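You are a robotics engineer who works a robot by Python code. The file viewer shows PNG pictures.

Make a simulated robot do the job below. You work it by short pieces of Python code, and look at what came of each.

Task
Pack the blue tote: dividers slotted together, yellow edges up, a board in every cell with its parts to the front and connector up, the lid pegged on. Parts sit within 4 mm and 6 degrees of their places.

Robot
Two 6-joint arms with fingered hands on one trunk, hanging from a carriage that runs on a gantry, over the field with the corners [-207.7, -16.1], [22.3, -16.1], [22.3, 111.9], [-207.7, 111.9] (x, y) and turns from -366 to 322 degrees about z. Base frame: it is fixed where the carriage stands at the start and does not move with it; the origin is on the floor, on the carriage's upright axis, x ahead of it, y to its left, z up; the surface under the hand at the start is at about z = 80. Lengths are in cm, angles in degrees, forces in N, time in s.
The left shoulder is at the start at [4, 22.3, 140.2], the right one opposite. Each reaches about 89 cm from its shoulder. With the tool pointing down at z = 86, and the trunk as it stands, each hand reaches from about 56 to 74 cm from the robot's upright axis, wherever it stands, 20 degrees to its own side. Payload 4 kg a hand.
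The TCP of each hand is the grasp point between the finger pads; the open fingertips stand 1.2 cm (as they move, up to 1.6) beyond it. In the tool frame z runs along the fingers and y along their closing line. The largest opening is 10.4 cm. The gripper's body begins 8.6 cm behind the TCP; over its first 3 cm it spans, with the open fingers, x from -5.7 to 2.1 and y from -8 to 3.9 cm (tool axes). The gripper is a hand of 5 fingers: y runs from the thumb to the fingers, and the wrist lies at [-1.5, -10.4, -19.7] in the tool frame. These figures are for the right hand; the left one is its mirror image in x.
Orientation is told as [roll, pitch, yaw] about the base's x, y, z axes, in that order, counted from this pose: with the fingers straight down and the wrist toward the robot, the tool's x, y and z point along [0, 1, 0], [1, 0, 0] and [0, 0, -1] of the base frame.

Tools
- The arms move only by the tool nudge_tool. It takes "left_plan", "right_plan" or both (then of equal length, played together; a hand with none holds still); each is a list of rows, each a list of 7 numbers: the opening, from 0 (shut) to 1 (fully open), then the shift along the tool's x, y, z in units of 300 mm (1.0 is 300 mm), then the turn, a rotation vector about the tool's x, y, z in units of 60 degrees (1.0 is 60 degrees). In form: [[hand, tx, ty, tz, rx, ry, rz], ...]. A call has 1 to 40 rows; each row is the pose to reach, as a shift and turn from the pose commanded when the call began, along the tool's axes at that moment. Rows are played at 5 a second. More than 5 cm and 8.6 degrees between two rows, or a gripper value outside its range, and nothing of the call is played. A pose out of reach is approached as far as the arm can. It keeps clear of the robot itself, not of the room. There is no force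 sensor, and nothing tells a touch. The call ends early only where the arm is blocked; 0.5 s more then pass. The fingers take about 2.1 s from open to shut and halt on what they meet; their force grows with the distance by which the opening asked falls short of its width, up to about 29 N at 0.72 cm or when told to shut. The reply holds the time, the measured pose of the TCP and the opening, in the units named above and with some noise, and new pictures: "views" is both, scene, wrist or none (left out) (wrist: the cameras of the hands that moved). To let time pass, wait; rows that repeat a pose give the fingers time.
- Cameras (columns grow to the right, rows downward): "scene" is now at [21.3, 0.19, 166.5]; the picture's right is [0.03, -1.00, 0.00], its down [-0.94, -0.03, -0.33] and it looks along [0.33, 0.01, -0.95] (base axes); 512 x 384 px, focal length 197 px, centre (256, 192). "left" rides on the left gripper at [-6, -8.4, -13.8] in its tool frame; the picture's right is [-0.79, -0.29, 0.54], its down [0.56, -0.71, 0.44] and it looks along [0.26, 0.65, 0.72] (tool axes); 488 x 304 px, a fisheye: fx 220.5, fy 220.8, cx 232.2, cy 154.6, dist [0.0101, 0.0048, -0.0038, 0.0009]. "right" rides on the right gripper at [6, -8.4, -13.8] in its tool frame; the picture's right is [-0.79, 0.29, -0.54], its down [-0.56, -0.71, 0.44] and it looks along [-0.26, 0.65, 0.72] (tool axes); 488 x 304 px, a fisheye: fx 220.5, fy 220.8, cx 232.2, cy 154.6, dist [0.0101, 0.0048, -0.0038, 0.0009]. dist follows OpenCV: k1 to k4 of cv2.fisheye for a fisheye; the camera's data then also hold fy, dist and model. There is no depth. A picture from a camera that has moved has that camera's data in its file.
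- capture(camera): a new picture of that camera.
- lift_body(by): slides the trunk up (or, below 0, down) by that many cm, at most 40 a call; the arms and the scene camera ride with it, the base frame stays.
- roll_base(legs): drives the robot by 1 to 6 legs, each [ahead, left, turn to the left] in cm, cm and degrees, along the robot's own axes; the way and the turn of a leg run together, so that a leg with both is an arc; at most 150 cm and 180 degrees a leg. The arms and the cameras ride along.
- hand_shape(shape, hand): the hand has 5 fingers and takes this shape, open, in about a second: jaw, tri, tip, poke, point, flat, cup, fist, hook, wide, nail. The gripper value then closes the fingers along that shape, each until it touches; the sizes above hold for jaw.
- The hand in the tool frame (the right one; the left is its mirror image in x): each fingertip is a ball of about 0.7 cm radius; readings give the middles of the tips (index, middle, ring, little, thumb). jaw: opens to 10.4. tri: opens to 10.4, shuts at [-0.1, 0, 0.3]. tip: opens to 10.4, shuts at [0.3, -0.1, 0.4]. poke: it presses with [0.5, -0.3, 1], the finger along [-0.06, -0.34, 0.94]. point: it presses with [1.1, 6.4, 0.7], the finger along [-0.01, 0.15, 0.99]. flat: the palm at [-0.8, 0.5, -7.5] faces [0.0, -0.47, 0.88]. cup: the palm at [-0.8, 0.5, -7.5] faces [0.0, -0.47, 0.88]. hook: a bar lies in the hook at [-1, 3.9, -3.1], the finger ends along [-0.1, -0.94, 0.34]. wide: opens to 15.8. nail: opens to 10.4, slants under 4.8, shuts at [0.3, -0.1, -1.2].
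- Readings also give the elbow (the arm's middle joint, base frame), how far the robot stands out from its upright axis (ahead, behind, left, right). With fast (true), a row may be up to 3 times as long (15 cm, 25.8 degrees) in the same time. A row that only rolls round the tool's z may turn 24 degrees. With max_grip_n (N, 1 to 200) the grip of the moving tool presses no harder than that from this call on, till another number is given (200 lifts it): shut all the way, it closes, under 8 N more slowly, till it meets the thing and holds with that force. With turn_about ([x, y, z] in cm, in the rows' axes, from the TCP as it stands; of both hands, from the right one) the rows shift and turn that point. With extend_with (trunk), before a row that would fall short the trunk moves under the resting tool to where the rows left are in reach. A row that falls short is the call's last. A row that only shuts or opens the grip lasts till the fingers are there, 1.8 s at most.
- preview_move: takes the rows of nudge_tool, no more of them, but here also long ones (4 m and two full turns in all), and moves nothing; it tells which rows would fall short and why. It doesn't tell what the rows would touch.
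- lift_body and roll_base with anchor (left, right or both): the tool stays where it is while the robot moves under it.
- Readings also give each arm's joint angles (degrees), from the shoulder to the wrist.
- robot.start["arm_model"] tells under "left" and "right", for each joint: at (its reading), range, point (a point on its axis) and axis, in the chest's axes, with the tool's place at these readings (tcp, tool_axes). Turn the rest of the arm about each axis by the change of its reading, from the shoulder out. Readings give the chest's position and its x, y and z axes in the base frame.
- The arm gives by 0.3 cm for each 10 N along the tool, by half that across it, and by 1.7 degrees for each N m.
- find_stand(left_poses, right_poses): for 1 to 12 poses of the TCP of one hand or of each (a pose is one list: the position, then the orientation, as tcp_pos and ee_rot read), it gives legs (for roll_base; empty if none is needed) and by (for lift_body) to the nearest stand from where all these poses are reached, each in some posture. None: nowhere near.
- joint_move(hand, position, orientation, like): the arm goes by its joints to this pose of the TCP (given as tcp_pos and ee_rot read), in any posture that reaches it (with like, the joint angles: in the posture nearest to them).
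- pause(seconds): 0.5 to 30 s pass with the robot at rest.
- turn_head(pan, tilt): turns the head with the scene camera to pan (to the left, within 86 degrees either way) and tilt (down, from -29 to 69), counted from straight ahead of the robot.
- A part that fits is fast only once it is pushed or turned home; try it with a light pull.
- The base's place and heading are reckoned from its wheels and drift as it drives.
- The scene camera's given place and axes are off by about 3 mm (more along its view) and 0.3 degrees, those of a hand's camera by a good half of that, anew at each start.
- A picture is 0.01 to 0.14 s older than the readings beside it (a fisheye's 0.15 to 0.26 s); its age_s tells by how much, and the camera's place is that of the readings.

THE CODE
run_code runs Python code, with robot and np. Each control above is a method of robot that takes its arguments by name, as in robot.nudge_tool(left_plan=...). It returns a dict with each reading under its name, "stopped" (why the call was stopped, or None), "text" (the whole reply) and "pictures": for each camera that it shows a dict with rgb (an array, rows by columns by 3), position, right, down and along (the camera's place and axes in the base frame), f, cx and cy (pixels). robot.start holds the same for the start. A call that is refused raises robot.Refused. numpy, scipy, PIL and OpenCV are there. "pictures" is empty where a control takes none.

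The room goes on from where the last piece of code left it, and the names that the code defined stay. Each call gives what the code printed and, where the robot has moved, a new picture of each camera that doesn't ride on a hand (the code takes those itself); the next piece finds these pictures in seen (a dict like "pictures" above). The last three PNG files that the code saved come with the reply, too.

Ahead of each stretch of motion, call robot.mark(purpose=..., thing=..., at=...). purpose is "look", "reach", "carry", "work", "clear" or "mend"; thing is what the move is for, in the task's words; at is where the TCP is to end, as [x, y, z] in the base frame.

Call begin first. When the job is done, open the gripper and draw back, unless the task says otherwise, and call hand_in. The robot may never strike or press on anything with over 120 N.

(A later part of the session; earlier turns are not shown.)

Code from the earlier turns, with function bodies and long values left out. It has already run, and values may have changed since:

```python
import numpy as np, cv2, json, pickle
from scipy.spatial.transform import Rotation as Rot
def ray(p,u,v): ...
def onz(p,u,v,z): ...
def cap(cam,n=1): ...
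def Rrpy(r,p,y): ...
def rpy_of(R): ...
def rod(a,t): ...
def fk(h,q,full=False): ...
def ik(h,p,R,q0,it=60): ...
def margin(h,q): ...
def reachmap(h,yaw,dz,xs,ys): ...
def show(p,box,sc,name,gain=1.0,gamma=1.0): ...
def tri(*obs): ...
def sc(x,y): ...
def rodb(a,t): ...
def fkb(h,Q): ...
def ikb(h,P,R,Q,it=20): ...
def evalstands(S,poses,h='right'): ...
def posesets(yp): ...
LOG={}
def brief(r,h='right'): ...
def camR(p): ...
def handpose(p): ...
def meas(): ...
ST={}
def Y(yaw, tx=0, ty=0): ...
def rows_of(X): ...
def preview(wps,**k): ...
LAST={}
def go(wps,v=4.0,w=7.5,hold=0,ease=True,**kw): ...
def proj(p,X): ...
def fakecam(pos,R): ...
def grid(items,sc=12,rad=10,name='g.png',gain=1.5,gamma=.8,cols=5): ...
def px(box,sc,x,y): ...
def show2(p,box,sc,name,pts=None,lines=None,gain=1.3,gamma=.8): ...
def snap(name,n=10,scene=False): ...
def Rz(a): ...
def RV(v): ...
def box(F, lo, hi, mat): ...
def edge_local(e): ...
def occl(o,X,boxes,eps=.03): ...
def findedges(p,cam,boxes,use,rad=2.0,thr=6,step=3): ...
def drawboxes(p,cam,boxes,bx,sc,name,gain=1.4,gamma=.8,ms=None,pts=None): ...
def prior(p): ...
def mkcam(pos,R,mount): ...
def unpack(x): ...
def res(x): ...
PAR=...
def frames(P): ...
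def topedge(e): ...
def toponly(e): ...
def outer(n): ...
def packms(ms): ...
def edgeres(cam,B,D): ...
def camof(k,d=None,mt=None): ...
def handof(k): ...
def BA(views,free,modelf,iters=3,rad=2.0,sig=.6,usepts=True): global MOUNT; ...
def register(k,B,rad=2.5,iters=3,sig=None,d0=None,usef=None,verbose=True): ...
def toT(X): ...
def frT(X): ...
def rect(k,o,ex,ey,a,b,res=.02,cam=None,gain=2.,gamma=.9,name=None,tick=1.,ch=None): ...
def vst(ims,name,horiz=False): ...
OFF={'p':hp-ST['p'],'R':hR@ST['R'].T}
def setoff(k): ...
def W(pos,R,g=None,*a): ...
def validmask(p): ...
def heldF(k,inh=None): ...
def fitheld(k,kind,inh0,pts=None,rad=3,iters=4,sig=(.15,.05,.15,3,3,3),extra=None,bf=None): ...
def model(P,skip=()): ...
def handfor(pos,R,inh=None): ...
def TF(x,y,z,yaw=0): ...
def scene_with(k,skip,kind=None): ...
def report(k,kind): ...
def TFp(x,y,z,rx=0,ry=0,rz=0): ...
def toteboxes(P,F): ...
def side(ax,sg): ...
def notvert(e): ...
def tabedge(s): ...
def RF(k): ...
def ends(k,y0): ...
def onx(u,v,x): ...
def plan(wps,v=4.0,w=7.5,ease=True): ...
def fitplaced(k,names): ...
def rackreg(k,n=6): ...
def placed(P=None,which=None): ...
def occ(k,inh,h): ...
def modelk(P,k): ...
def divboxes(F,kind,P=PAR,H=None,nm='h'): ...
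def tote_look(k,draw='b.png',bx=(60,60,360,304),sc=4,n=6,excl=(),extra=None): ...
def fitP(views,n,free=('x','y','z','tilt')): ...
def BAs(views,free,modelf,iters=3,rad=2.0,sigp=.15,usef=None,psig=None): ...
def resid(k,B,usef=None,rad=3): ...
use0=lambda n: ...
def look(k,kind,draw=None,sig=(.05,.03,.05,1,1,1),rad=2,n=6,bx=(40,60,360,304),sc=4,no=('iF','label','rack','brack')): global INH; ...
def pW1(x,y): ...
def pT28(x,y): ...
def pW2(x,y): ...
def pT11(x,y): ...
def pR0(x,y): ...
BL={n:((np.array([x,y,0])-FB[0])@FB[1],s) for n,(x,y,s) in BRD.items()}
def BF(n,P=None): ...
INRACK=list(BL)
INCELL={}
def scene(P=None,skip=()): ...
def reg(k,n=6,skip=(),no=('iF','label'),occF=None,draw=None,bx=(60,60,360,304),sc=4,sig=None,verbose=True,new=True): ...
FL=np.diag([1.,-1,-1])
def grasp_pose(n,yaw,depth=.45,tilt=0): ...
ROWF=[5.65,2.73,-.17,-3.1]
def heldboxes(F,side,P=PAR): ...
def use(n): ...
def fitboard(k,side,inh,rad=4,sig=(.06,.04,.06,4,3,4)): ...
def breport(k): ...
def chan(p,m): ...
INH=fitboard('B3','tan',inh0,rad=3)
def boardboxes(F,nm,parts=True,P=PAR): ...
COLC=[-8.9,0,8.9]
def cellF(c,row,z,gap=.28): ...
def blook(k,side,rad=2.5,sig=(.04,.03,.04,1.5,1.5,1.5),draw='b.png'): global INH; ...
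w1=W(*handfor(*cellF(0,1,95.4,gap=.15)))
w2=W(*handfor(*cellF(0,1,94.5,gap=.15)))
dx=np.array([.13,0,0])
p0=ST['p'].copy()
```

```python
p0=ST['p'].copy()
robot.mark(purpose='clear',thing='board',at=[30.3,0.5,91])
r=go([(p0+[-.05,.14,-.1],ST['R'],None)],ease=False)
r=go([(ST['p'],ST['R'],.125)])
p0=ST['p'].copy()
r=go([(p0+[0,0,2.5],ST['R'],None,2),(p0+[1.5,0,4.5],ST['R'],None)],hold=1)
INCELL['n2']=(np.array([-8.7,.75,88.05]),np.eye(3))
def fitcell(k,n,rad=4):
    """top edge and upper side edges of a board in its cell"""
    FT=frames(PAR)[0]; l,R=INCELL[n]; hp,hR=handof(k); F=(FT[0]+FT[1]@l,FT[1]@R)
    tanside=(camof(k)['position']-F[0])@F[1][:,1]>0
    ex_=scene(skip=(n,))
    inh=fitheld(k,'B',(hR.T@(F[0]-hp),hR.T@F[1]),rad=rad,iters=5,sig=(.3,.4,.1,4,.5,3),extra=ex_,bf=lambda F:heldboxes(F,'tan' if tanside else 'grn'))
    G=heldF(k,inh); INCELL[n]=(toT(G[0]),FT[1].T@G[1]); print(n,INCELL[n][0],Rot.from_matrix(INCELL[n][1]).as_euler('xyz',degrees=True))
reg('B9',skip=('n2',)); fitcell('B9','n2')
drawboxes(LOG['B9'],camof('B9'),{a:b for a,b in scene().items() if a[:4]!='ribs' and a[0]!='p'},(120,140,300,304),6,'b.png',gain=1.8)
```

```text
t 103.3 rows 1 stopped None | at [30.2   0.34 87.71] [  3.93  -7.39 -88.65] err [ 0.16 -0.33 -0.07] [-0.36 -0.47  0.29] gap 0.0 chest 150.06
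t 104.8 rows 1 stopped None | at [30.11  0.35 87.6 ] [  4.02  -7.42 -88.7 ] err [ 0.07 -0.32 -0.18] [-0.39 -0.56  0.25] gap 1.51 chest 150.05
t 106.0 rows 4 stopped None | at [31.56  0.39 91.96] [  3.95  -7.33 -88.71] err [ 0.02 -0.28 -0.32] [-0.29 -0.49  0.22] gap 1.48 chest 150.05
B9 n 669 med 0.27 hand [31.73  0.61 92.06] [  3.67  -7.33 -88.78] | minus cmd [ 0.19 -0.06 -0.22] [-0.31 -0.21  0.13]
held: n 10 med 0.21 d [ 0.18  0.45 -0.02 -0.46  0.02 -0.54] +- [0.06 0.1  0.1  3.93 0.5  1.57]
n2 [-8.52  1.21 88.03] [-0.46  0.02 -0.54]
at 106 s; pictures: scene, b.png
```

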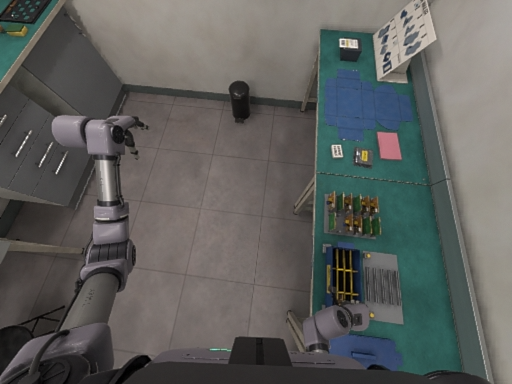

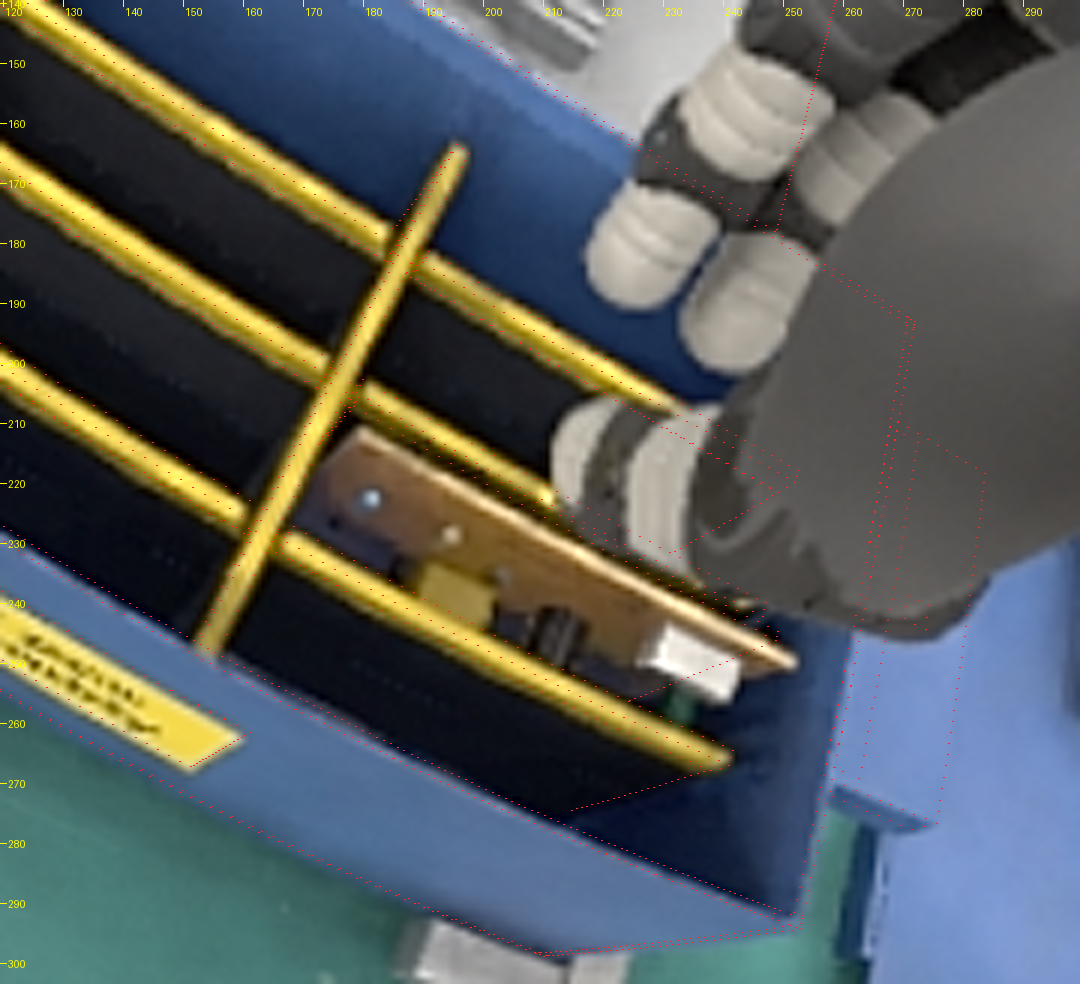

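```python
GO=.11
OFFT={('rack',-90):np.array([.25,-.3,-.22]),('tote',-90):np.array([.15,-.07,-.08]),('rack',90):np.array([0,0,-.15]),('tote',90):np.array([0,0,-.1])}
OFFR={('rack',-90):RV([-.25,-.45,-.05]),('tote',-90):RV([-.33,-.15,.05]),('rack',90):RV([-.2,-.2,0]),('tote',90):RV([-.2,-.2,0])}
def useoff(place,yaw): OFF['p']=OFFT[place,yaw].copy(); OFF['R']=OFFR[place,yaw].copy()
def keepoff(place,yaw,a=.6):
    OFFT[place,yaw]=(1-a)*OFFT[place,yaw]+a*OFF['p']; OFFR[place,yaw]=Rot.from_matrix([OFFR[place,yaw],OFF['R']]).mean(weights=[1-a,a]).as_matrix()
def segd(P,a,b,ra,rb):
    t=np.clip(((P-a)@(b-a))/((b-a)@(b-a)),0,1); return np.linalg.norm(P-(a+t[:,None]*(b-a)),axis=1)-(ra+t*(rb-ra))
def clearance(hp,hR,obst,ty=1.25):
    Q=((np.array(obst)-hp)@hR)[:,1:]; A=np.array
    f=[A([ty,.35]),A([2.3+.35*(ty-.66),-1.]),A([3.4+.2*(ty-.66),-3.4])]; t=[A([-ty,.25]),A([-ty-1.05,-1.7]),A([-ty-2.1,-4.5])]
    return min(segd(Q,f[0],f[1],.72,.9).min(),segd(Q,f[1],f[2],.9,1.).min(),segd(Q,t[0],t[1],.75,.95).min(),segd(Q,t[1],t[2],.95,1.3).min())
def release_top(c,row,inh=None):
    x=COLC[c]; ob=[frT([x,s*y,88.7]) for s in(1,-1) for y in(5.8,5.97)]+[frT([x,y,86.45]) for y in(2.86,-.04,-2.99)]
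    ob+=[frT([x,l[1],88.1]) for l,R in INCELL.values() if abs(l[0]-x)<2]
    for z in np.arange(88.25,92,.05):
        hp,hR=handfor(*cellF(c,row,z,gap=.18),inh=inh)
        if min(clearance(hp+[0,0,d],hR,ob) for d in(0,.5,1))>.18: return z
CNT=[10]
def nk(): CNT[0]+=1; return 'B%d'%CNT[0]
def reach_board(n,yaw,via=(),draw='a.png'):
    useoff('rack',yaw); gp,gR=grasp_pose(n,yaw,depth=.42)
    robot.mark(purpose='reach',thing='board',at=list(map(float,gp)))
    d=ST['p']-gp; d[2]=0; d*=min(1,4/np.linalg.norm(d))
    wps=list(via)+[W(gp+d+[0,0,4.6],gR),W(gp+[0,0,2.3],gR,None,2.8),W(gp,gR,None,1.6)]
    rr=robot.preview_move(right_plan=rows_of(plan(wps))); assert rr['text'].startswith('every row'),rr['text']
    r=go(wps,hold=2); assert not r['stopped']
    k=nk(); reg(k,draw=draw,bx=(100,90,340,304),sc=4); keepoff('rack',yaw)
    hp,hR=handof(k); e=hR.T@(BF(n)[0]-hp); print('board top in hand',e); return e
def pinch_board(n,yaw,e):
    global INH
    d=ST['R']@np.array([np.clip(e[0],-.3,.3)*.7,e[1]+.06,0]); d[2]=np.clip(-e[2]-.5,-.2,.2)
    assert abs(e[1])<.6 and abs(e[2]+.45)<.35,e
    r=go([(ST['p']+d,ST['R'],0.0)],hold=2,max_grip_n=18)
    INRACK.remove(n); side='tan' if (BL[n][1]>0)==(yaw<0) else 'grn'
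    Rb=FL@RV([3,0,-3.3])
    INH=(np.array([e[0]*.3,-.06,-.5]),Rb if side=='tan' else Rb@Rz(180)); return side
def carry_board(c,row,yaw2,side,mid=()):
    useoff('tote',yaw2); tp,tR=handfor(*cellF(c,row,97.2,gap=.15)); p0=ST['p'].copy(); R0_=ST['R'].copy()
    robot.mark(purpose='carry',thing='board',at=list(map(float,tp-[0,0,8])))
    wps=[(p0+[0,0,3.6],R0_,None,1.6),(p0+[0,0,8.7],R0_,None,3)]+(list(mid) or [(p0+[-4,0,9.9],R0_,None)])+[W(tp+[2.5,0,.9],tR),W(tp,tR,None,2)]
    rr=robot.preview_move(right_plan=rows_of(plan(wps))); assert rr['text'].startswith('every row'),rr['text']
    r=go(wps,hold=2); assert not r['stopped']
    k=nk(); blook(k,side,rad=4,sig=(.06,.04,.06,3,2.5,3)); return k
def XC(c,row): return COLC[c]*(8.95 if row==3 else 8.74)/8.9
def cellF(c,row,z,gap=.28): return TF(XC(c,row),ROWF[row]-1.75-gap,z)
def lower_to_rim(c,row,yaw2,side):
    useoff('tote',yaw2); g=.15
    w1=W(*handfor(*cellF(c,row,96.6,gap=g))); w2=W(*handfor(*cellF(c,row,95.55,gap=g)))
    r=go([(w1[0],w1[1],None,.6),(w2[0],w2[1],None,.55)],w=2.5,hold=2,ease=False); assert not r['stopped']
    k=nk(); blook(k,side); keepoff('tote',yaw2,.5)
    F=heldF(k); T=cellF(c,row,95.55,gap=g); e=(F[0]+F[1]@[0,0,-7.65])-(T[0]-[0,0,7.65]); print('bottom error',e); return k,e
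e=reach_board('n3',-90)
side=pinch_board('n3',-90,e)
k=carry_board(0,0,-90,side)
print(release_top(0,0),release_top(0,2),release_top(0,3))
```

```text
t 108.8 rows 14 stopped None | at [63.93 -3.63 88.08] [  0.14   0.28 -87.1 ] err [ 0.18 -0.35  0.03] [ 0.04 -0.57 -0.12] gap 1.48 chest 150.05
B11 n 354 med 0.18 hand [63.93 -3.53 88.  ] [ -0.01   0.2  -87.13] | minus cmd [ 0.17 -0.25 -0.05] [-0.05 -0.43 -0.14]
board top in hand [ 0.07 -0.02 -0.25]
t 109.9 rows 3 stopped None | at [63.93 -3.8  87.81] [  0.     0.25 -87.07] err [ 0.13 -0.49 -0.04] [ 0.   -0.44 -0.08] gap 0.0 chest 150.05
Traceback (most recent call last):
  File "code88", line 56, in <module>
    k=carry_board(0,0,-90,side)
  File "code88", line 43, in carry_board
    rr=robot.preview_move(right_plan=rows_of(plan(wps))); assert rr['text'].startswith('every row'),rr['text']
                                                                 ~~~~~~~~~~~~~~~~~~~~~^^^^^^^^^^^^^
AssertionError: right hand would fall short: row 11, 12, 13, 14, 15 (row 11: the arm would meet the robot's body; short by 1.4 cm and 0.0 degrees; another posture of the arm reaches the last pose; with extend_with the robot looks for a place from which the rows are in reach)
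right fingertips at the last pose, as now bent (base frame): [[30.7, 2.9, 96.1], [29.1, 2.8, 96.1], [27.4, 4.2, 102.1], [25.8, 4.5, 102.6], [30.0, 4.2, 96.2]]
at 110 s; pictures: scene, a.png
```

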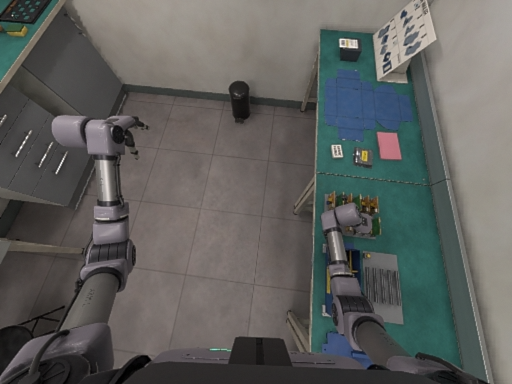

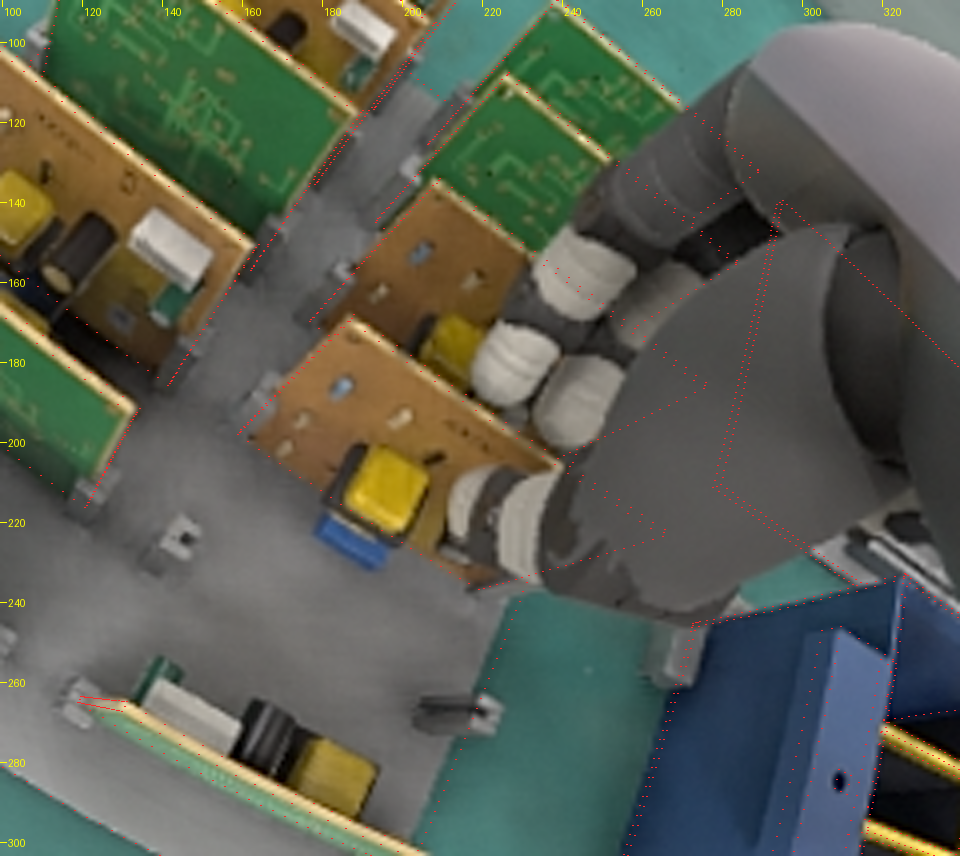

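```python
import inspect
from PIL import Image
ps=cap('scene',6); Image.fromarray(np.clip(ps['rgb'],0,255).astype(np.uint8)).resize((1536,1152),Image.LANCZOS).save('s.png')
pr=cap('right',6); Image.fromarray(np.clip(pr['rgb'],0,255).astype(np.uint8)).resize((1464,912),Image.LANCZOS).save('r.png')
print(LAST['r']['text'])
```

```text
time: 109.9
left_tcp_pos: [76.38, 82.52, 117.31]
left_ee_rot: [0.0, 0.0, 5.5]
left_finger_gap: 10.41
left_shape: jaw
left_fingertips: [[-1.17, 5.81, 0.34], [0.98, 5.84, 0.38], [3.09, 6.0, -0.06], [5.52, 5.54, -1.8], [0.01, -5.93, 0.19]]
left_joint angles: [26.6, 25.9, 0.0, 94.0, 25.6, -83.2, 1.8]
left_elbow: [38.3, 74.07, 123.62]
right_tcp_pos: [63.97, -3.58, 87.77]
right_ee_rot: [-0.2, 0.1, -87.1]
right_finger_gap: 0.0
right_shape: tri
right_fingertips: [[0.62, 0.51, 0.47], [-1.05, 0.62, 0.4], [-2.62, -0.73, -5.56], [-4.18, -1.05, -6.28], [0.02, -0.81, 0.3]]
right_joint angles: [2.0, 5.5, 0.0, 70.9, -32.3, -76.8, 100.9]
right_elbow: [31.86, 9.95, 115.82]
right joints allow a turn about the tool's z of: [90.0, -240.0]
trunk travel left (down, up): [-67.3, 12.7]
robot x, y, heading: [21.07, 34.92, 5.3]
stands out: [66.8, 9.4, 48.7, 46.8]
chest position: [21.26, 34.94, 150.05]
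chest axes: [[0.9956, 0.0932, 0.0], [-0.0932, 0.9956, 0.0], [0.0, 0.0, 1.0]]
head pan, tilt: [2.0, 70.9]
at 110 s; pictures: s.png, r.png
```

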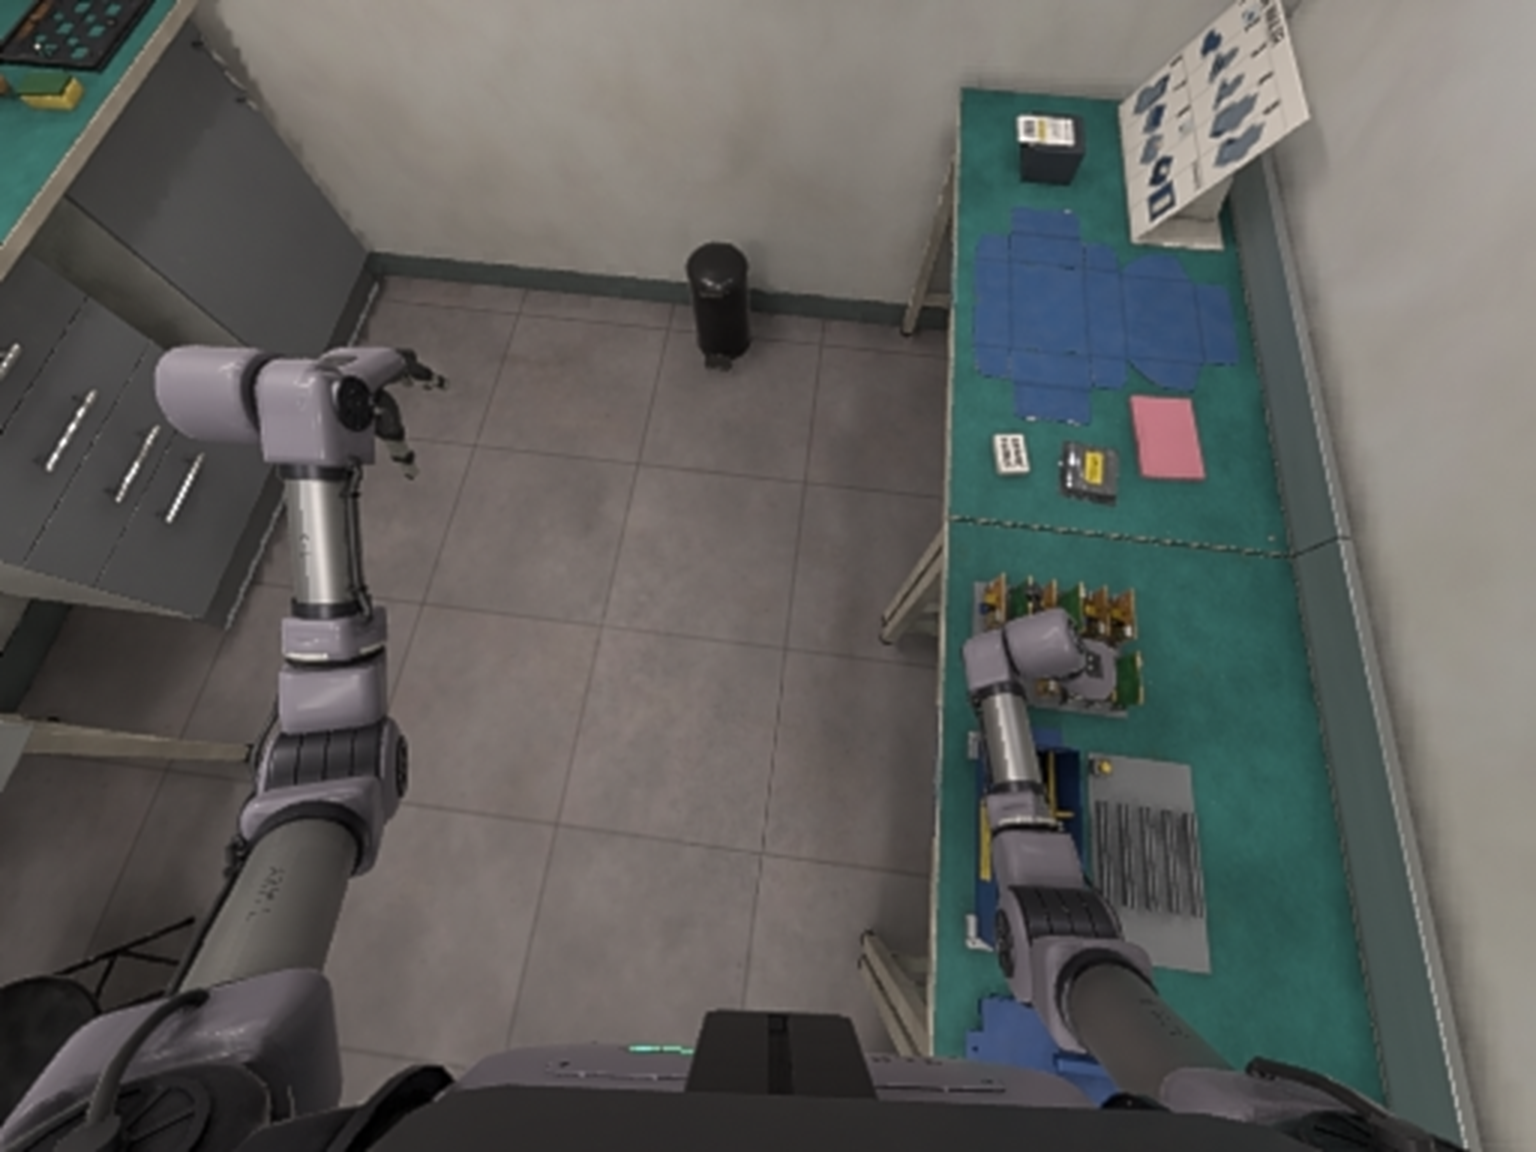

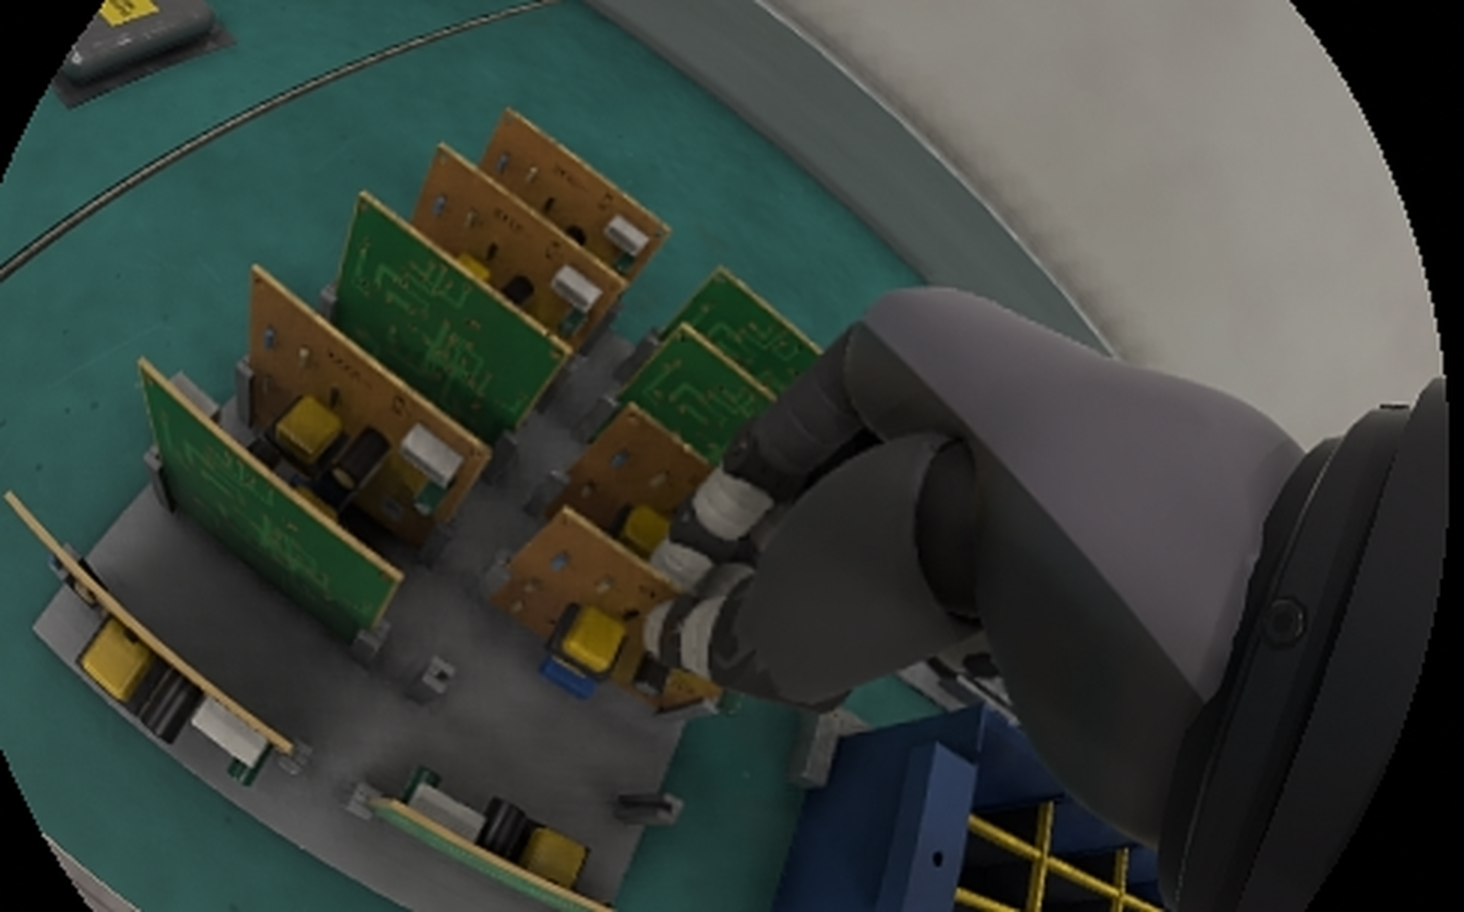

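```python
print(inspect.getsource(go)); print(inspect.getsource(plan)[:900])
def pv(pts):
    # pts: list of (pos,yaw) long rows
    rows=[]
    for pos,yaw in pts:
        R=Y(yaw); rv=Rot.from_matrix(ST['R'].T@R).as_rotvec()
        rows.append([0.0]+list(map(float,ST['R'].T@(np.array(pos)-ST['p'])/30))+list(map(float,np.degrees(rv)/60)))
    return robot.preview_move(right_plan=rows)['text']
for c in range(3):
    for row in range(4):
        p=cellF(c,row,96.7)[0]
        t=pv([((60,-3,97),-87),(p,-87),(p-[0,0,8.5],-87)])
        print(c,row,np.round(p,1),'-90:',t[:150])
```

```text
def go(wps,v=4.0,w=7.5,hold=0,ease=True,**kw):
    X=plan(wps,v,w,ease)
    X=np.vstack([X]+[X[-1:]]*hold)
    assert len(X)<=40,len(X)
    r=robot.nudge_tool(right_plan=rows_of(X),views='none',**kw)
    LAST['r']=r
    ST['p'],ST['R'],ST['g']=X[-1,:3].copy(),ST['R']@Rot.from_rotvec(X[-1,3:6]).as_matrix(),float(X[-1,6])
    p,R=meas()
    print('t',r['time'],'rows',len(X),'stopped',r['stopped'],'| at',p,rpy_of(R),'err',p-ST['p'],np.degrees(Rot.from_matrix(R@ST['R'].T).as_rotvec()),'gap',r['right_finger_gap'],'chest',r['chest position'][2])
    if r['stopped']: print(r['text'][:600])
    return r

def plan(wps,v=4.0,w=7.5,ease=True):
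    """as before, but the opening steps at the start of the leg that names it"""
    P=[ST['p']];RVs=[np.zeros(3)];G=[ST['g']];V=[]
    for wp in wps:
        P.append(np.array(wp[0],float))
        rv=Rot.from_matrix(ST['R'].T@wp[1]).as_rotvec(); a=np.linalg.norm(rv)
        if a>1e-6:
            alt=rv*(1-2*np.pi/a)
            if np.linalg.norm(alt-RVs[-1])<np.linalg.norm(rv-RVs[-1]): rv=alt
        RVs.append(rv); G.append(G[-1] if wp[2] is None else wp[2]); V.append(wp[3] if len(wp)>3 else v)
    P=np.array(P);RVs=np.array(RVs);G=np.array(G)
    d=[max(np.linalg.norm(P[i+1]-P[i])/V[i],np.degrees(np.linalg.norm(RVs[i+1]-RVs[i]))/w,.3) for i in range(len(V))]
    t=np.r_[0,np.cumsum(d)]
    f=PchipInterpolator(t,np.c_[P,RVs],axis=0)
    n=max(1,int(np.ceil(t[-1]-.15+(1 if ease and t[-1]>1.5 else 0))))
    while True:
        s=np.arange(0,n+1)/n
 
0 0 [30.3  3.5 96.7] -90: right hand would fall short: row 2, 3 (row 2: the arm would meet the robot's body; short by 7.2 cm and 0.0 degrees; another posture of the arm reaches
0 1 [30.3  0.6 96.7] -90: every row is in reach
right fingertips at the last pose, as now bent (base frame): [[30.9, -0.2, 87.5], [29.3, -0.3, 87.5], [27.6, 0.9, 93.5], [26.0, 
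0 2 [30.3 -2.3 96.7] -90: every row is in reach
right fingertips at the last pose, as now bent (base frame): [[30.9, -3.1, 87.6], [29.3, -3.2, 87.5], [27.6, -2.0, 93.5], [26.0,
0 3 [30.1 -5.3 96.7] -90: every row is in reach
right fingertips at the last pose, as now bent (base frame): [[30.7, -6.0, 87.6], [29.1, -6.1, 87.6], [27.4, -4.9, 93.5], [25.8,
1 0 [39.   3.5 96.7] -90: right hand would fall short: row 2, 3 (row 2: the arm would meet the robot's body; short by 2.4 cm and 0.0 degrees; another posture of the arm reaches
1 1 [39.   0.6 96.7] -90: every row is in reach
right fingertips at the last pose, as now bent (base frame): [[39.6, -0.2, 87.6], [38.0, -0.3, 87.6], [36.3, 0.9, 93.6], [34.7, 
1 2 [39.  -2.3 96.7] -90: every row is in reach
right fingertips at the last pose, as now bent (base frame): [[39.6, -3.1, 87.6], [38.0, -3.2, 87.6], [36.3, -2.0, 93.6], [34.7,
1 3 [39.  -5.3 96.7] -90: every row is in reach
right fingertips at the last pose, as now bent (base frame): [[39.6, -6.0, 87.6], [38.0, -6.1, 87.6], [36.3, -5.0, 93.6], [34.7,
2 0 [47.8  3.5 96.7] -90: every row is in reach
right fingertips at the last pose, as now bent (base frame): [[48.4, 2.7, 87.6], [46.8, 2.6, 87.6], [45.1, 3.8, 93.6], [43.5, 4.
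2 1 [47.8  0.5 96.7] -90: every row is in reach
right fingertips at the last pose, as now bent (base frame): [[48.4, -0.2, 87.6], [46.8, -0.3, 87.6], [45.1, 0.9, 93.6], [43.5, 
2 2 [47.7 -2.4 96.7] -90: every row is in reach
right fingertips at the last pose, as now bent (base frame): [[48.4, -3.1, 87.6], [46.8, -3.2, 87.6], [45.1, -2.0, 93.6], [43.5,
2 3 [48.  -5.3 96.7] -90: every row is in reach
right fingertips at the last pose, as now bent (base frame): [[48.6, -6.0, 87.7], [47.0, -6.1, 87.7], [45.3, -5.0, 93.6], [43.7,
at 110 s; pictures: scene
```

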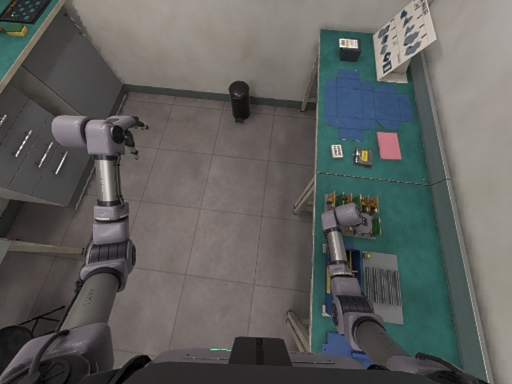

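```python
for c in range(3):
    for row in range(4):
        p=cellF(c,row,96.7)[0]
        t=pv([((60,-3,97),-87),((56,-3,98),0),((p[0]+4,p[1],98),60),(p,93),(p-[0,0,8.5],93)])
        print(c,row,np.round(p,1),'+90:',t[:170].split('\n')[0])
for n in ['n1','n5','n6','f2','f4']:
    p=BF(n)[0]-[0,0,.45]
    t=pv([((60,-3,97),-87),((56,-3,98),0),(p+[-3,0,5],93),(p,93),(p+[0,0,9],93)])
    print(n,np.round(p,1),'+90:',t[:170].split('\n')[0])
```

```text
0 0 [30.3  3.5 96.7] +90: right hand would fall short: row 3, 4 (row 3: joint 1 at its end (1 is at the shoulder); short by 6.7 cm and 18.0 degrees; another posture of the arm reaches the last pos
0 1 [30.3  0.6 96.7] +90: right hand would fall short: row 3, 4, 5 (row 3: joint 1 at its end (1 is at the shoulder); short by 8.3 cm and 22.0 degrees; another posture of the arm reaches the last 
0 2 [30.3 -2.3 96.7] +90: right hand would fall short: row 3, 4, 5 (row 3: joint 1 at its end (1 is at the shoulder); short by 9.4 cm and 25.0 degrees; another posture of the arm reaches the last 
0 3 [30.1 -5.3 96.7] +90: right hand would fall short: row 3, 4 (row 3: joint 1 at its end (1 is at the shoulder); short by 11.0 cm and 31.0 degrees; another posture of the arm reaches the last po
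1 0 [39.   3.5 96.7] +90: every row is in reach
1 1 [39.   0.6 96.7] +90: every row is in reach
1 2 [39.  -2.3 96.7] +90: right hand would fall short: row 3, 4 (row 3: joint 1 at its end (1 is at the shoulder); short by 1.8 cm and 8.0 degrees; another posture of the arm reaches the last pose
1 3 [39.  -5.3 96.7] +90: right hand would fall short: row 3, 4 (row 3: joint 1 at its end (1 is at the shoulder); short by 3.3 cm and 15.0 degrees; another posture of the arm reaches the last pos
2 0 [47.8  3.5 96.7] +90: every row is in reach
2 1 [47.8  0.5 96.7] +90: every row is in reach
2 2 [47.7 -2.4 96.7] +90: every row is in reach
2 3 [48.  -5.3 96.7] +90: every row is in reach
n1 [64.   4.3 87.8] +90: every row is in reach
n5 [ 64.  -11.7  87.8] +90: right hand would fall short: row 4 (row 4: the arm is stretched; short by 0.5 cm and 0.0 degrees; another posture of the arm reaches the last pose; with extend_with the r
n6 [ 64.  -15.7  87.8] +90: right hand would fall short: row 4 (row 4: the arm is stretched; short by 3.2 cm and 0.0 degrees; another posture of the arm reaches the last pose; with extend_with the r
f2 [73.9  0.3 87.8] +90: right hand would fall short: row 4 (row 4: the arm is stretched; short by 1.9 cm and 0.0 degrees; another posture of the arm reaches the last pose; with extend_with the r
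f4 [73.9 -7.7 87.8] +90: right hand would fall short: row 4, 5 (row 4: the arm is stretched; short by 5.5 cm and 0.0 degrees; another posture of the arm reaches the last pose; with extend_with th
at 110 s; pictures: scene
```

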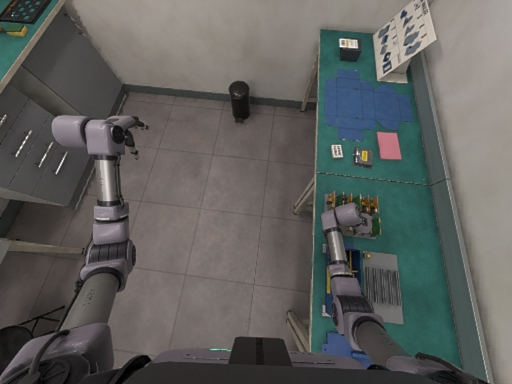

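```python
print([ (row,release_top(0,row)) for row in (0,2,3)])
k=carry_board(0,2,-90,side)
```

```text
[(0, np.float64(89.84999999999991)), (2, np.float64(88.25)), (3, np.float64(90.29999999999988))]
t 113.2 rows 16 stopped None | at [30.11 -2.62 96.34] [  0.22  -2.83 -86.88] err [ 0.01 -0.39 -0.45] [-0.14 -0.44 -0.09] gap 0.0 chest 150.05
Traceback (most recent call last):
  File "code77", line 5, in <lambda>
    register(k,B,usef=lambda n: False if n in no else use(n),rad=3,sig=sig if sig is not None else [.15]*3+[.2]*3,verbose=verbose); setoff(k)
                                                      ~~~^^^
  File "code80", line 18, in use
    return _use2(n)
  File "code76", line 25, in use
    return _use(n)
  File "code35", line 31, in use
    if n=='iR': return side(0,-1)
                       ~~~~^^^^^^
TypeError: 'str' object is not callable
at 113 s; pictures: scene
```

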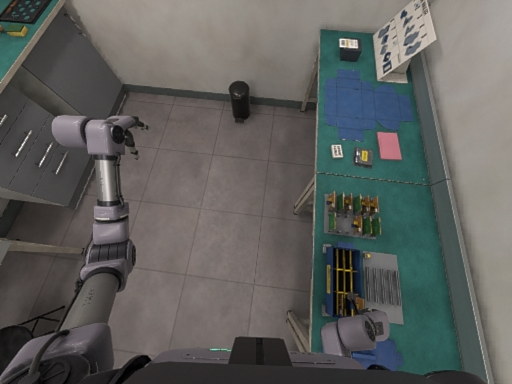

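```python
SD=side
def side(ax,sg):
    def f(e):
        m,d,b,c=edge_local(e); return m[ax]==sg and e[0]!=2
    return f
k=nk(); blook(k,SD,rad=4,sig=(.06,.04,.06,3,2.5,3)); print(OFF['p'], toT(cellF(0,2,97.2,gap=.15)[0]))
```

```text
B13 n 674 med 0.29 hand [30.34 -2.55 96.52] [  0.17  -2.42 -86.87] | minus cmd [ 0.24 -0.32 -0.27] [ 0.26 -0.37 -0.09]
held: n 41 med 0.16 d [ 0.09  0.04 -0.06 -0.   -0.22 -3.1 ] +- [0.02 0.03 0.04 0.24 0.35 0.38]
top [-8.56 -2.29 96.95]  bot+ [-4.64 -2.43 89.33]  bot- [-12.37  -1.99  89.28]  rot [ 0.61 -0.41 -3.24]
inh [ 0.11 -0.1  -0.44] [ 2.99  0.03 -6.4 ]
[ 0.24 -0.32 -0.27] [-8.74 -2.07 97.2 ]
at 113 s; pictures: b.png
```

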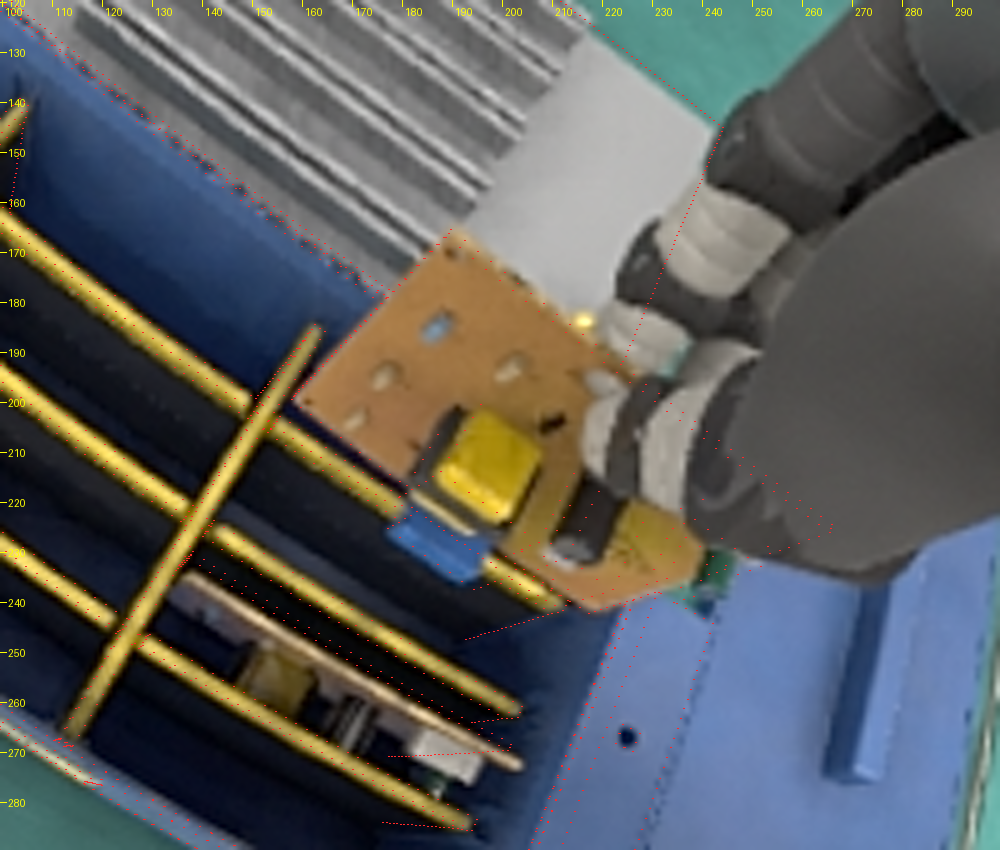

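```python
k,e=lower_to_rim(0,2,-90,SD)
```

```text
t 114.5 rows 6 stopped None | at [30.13 -2.77 94.98] [  0.14  -2.84 -83.83] err [ 0.12 -0.5  -0.22] [-0.15 -0.58 -0.14] gap 0.0 chest 150.05
B14 n 690 med 0.32 hand [30.15 -2.63 94.92] [  0.17  -2.37 -83.69] | minus cmd [ 0.14 -0.35 -0.28] [ 0.33 -0.56 -0.01]
held: n 41 med 0.14 d [ 0.02  0.    0.01 -0.53  0.45 -0.01] +- [0.02 0.02 0.03 0.21 0.32 0.35]
top [-8.73 -2.35 95.36]  bot+ [-4.86 -2.34 87.71]  bot- [-12.6   -2.33  87.71]  rot [ 0.13  0.04 -0.06]
inh [ 0.14 -0.1  -0.45] [ 2.46  0.48 -6.39]
bottom error [ 0.01 -0.26 -0.19]
at 115 s; pictures: scene, b.png
```

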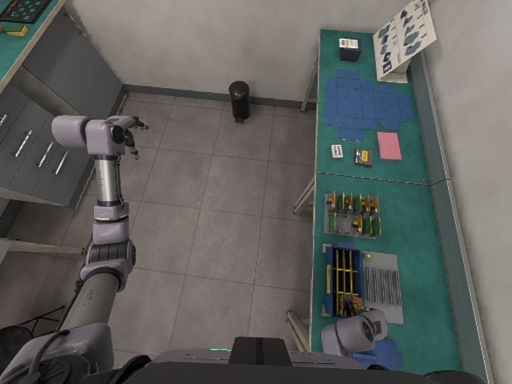

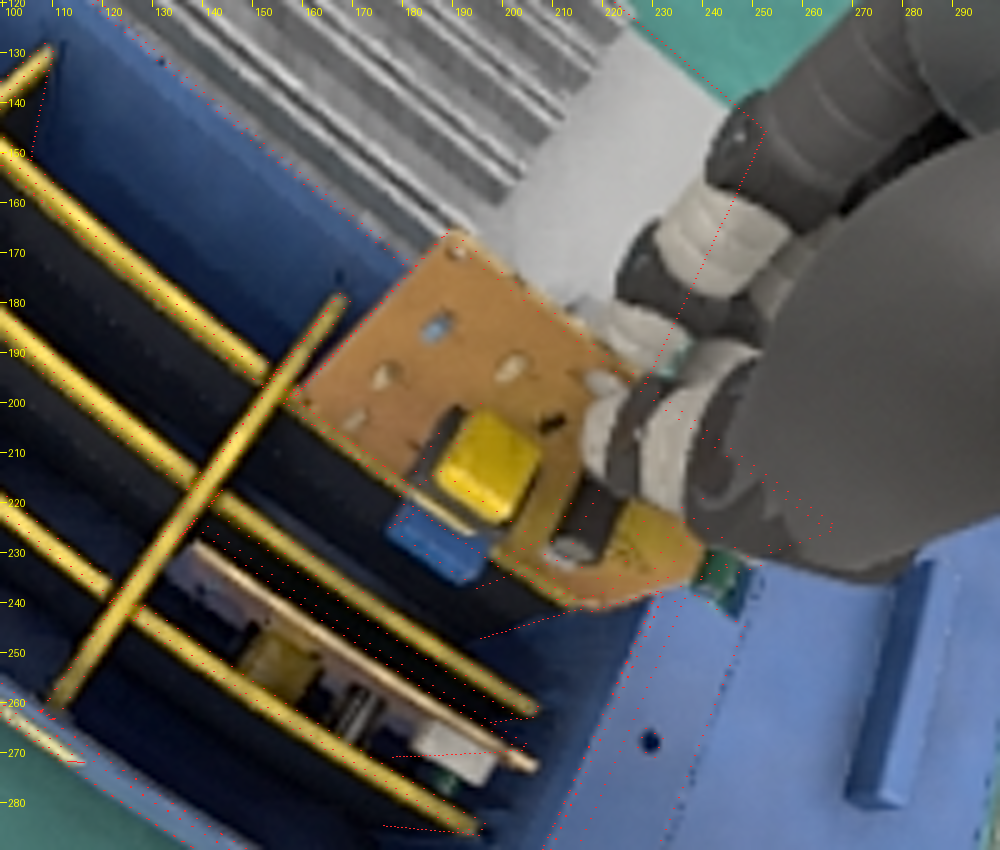

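```python
def descend(c,row,yaw2,sd,zrel,gend=.18):
    robot.mark(purpose='carry',thing='board',at=list(map(float,handfor(*cellF(c,row,zrel,gap=gend))[0])))
    prof=[(95.3,.15,.4),(94.6,.15,.7),(93.4,.22,.9),(91.8,.3,.9),(90.6,.3,.9)]
    prof=[p for p in prof if p[0]>zrel+.5]+[(zrel,gend,.85)]
    wps=[W(*handfor(*cellF(c,row,z,gap=g)),None,v) for z,g,v in prof]
    r=go(wps,w=2.5,hold=2,ease=False); assert not r['stopped']
    k=nk(); blook(k,sd); return k
k=descend(0,2,-90,SD,88.25)
```

```text
t 116.8 rows 11 stopped None | at [30.21 -2.42 87.9 ] [  0.04  -2.87 -83.76] err [ 0.2  -0.4  -0.18] [-0.06 -0.45 -0.14] gap 0.0 chest 150.05
B15 n 665 med 0.24 hand [30.26 -2.24 87.99] [ -0.04  -2.92 -83.78] | minus cmd [ 0.25 -0.21 -0.09] [-0.12 -0.37 -0.17]
held: n 22 med 0.29 d [-0.   -0.03  0.05  1.3   0.69 -3.31] +- [0.03 0.03 0.04 1.44 0.49 0.85]
top [-8.62 -2.01 88.48]  bot+ [-4.87 -2.13 80.77]  bot- [-12.59  -1.66  80.89]  rot [ 0.82  0.89 -3.47]
inh [ 0.14 -0.04 -0.49] [ 3.7   1.34 -9.66]
at 117 s; pictures: scene, b.png
```

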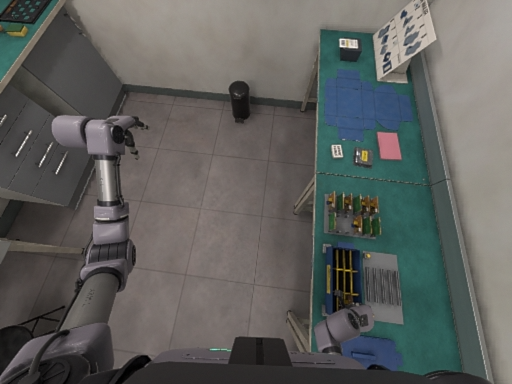

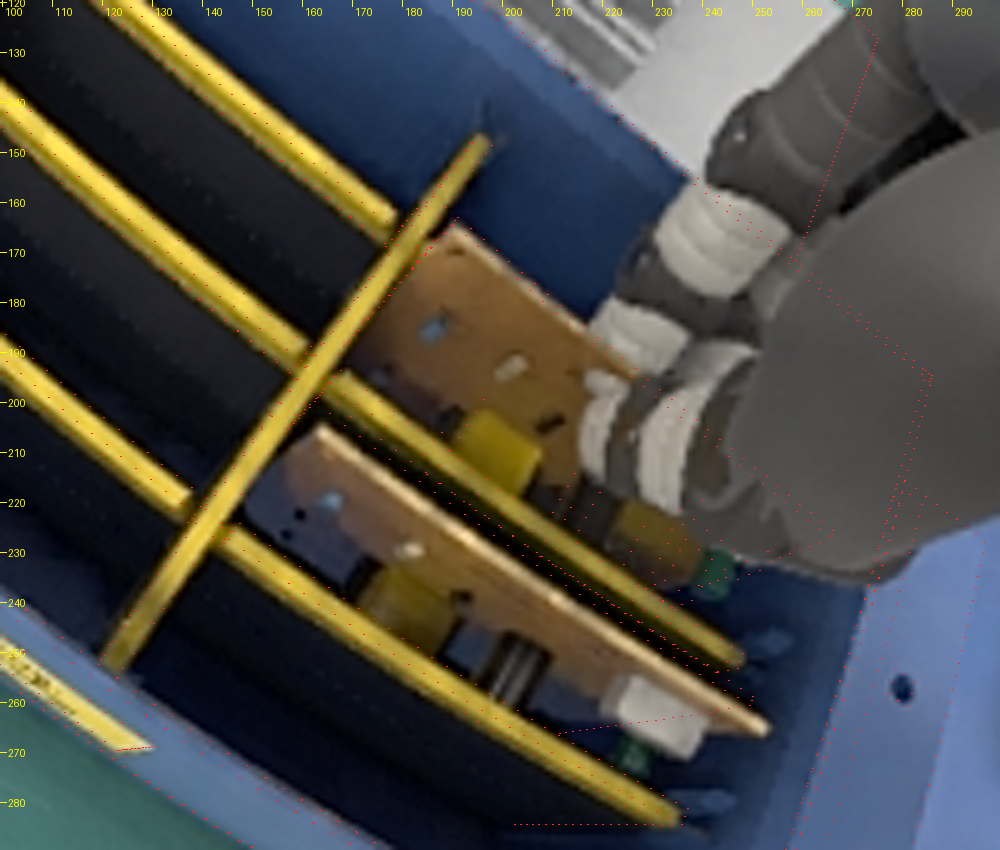

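```python
GO=.118
def letgo(n,c,row,d=(0,0,0)):
    d=np.array(d,float); wps=[]
    if np.linalg.norm(d)>.05: wps.append((ST['p']+d,ST['R'],None,1.))
    robot.mark(purpose='clear',thing='board',at=list(map(float,ST['p']+d+[0,0,4])))
    X=[np.r_[ST['p']+d,0,0,0,0.]]*len(wps)+[np.r_[ST['p']+d,0,0,0,GO]]
    r=robot.nudge_tool(right_plan=rows_of(np.array(X)),views='none'); LAST['r']=r; ST['p']=ST['p']+d; ST['g']=GO
    print('t',r['time'],r['stopped'],'gap',r['right_finger_gap'])
    INCELL[n]=(np.array([XC(c,row),ROWF[row]-1.75+.22,88.03]),RV([-3,0,0]))
    return r
INH=(np.array([.14,-.1,-.45]),FL@RV([2.46,.48,-6.39]))
letgo('n3',0,2,(0,-.08,-.25))
robot.pause(seconds=.5)
k=nk(); reg(k,draw='a.png',bx=(100,120,300,290),sc=5)
```

```text
t 118.5 None gap 1.31
B16 n 705 med 0.22 hand [30.3  -2.21 87.7 ] [  0.04  -2.73 -83.8 ] | minus cmd [ 0.29 -0.11 -0.14] [ 0.08 -0.43 -0.18]
at 119 s; pictures: scene, a.png
```

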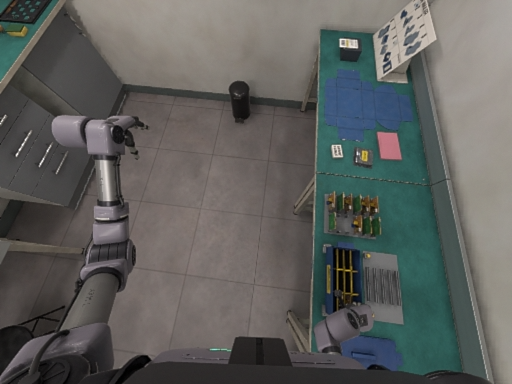

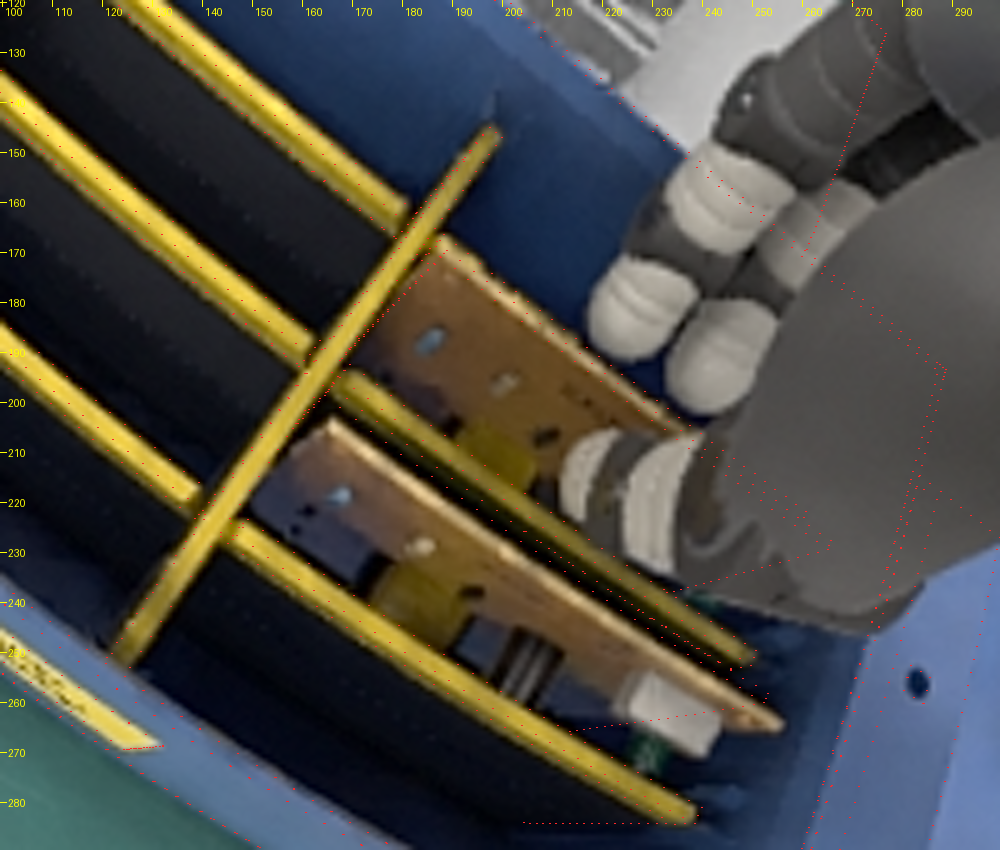

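```python
fitcell(k,'n3')
def up(h=3.2,dx=0.): return [(ST['p']+[0,0,1.6],ST['R'],None,1.6),(ST['p']+[dx,0,h+1.2],ST['R'],None,3.)]
e=reach_board('n4',-90,via=up(dx=1.5))
```

```text
held: n 8 med 0.17 d [ 0.24  0.02 -0.    0.06  0.03  0.35] +- [0.04 0.12 0.1  3.95 0.5  1.67]
n3 [-8.5  -1.68 88.03] [-2.94  0.05  0.35]
t 122.4 rows 16 stopped None | at [63.79 -7.64 87.95] [ -0.1   -0.07 -86.82] err [-0.01 -0.34  0.01] [-0.21 -0.34  0.12] gap 1.36 chest 150.05
B17 n 217 med 0.15 hand [63.76 -7.47 87.81] [ -0.09   0.04 -86.64] | minus cmd [-0.04 -0.17 -0.13] [-0.1  -0.34  0.29]
board top in hand [ 0.24  0.03 -0.44]
at 122 s; pictures: scene, a.png
```

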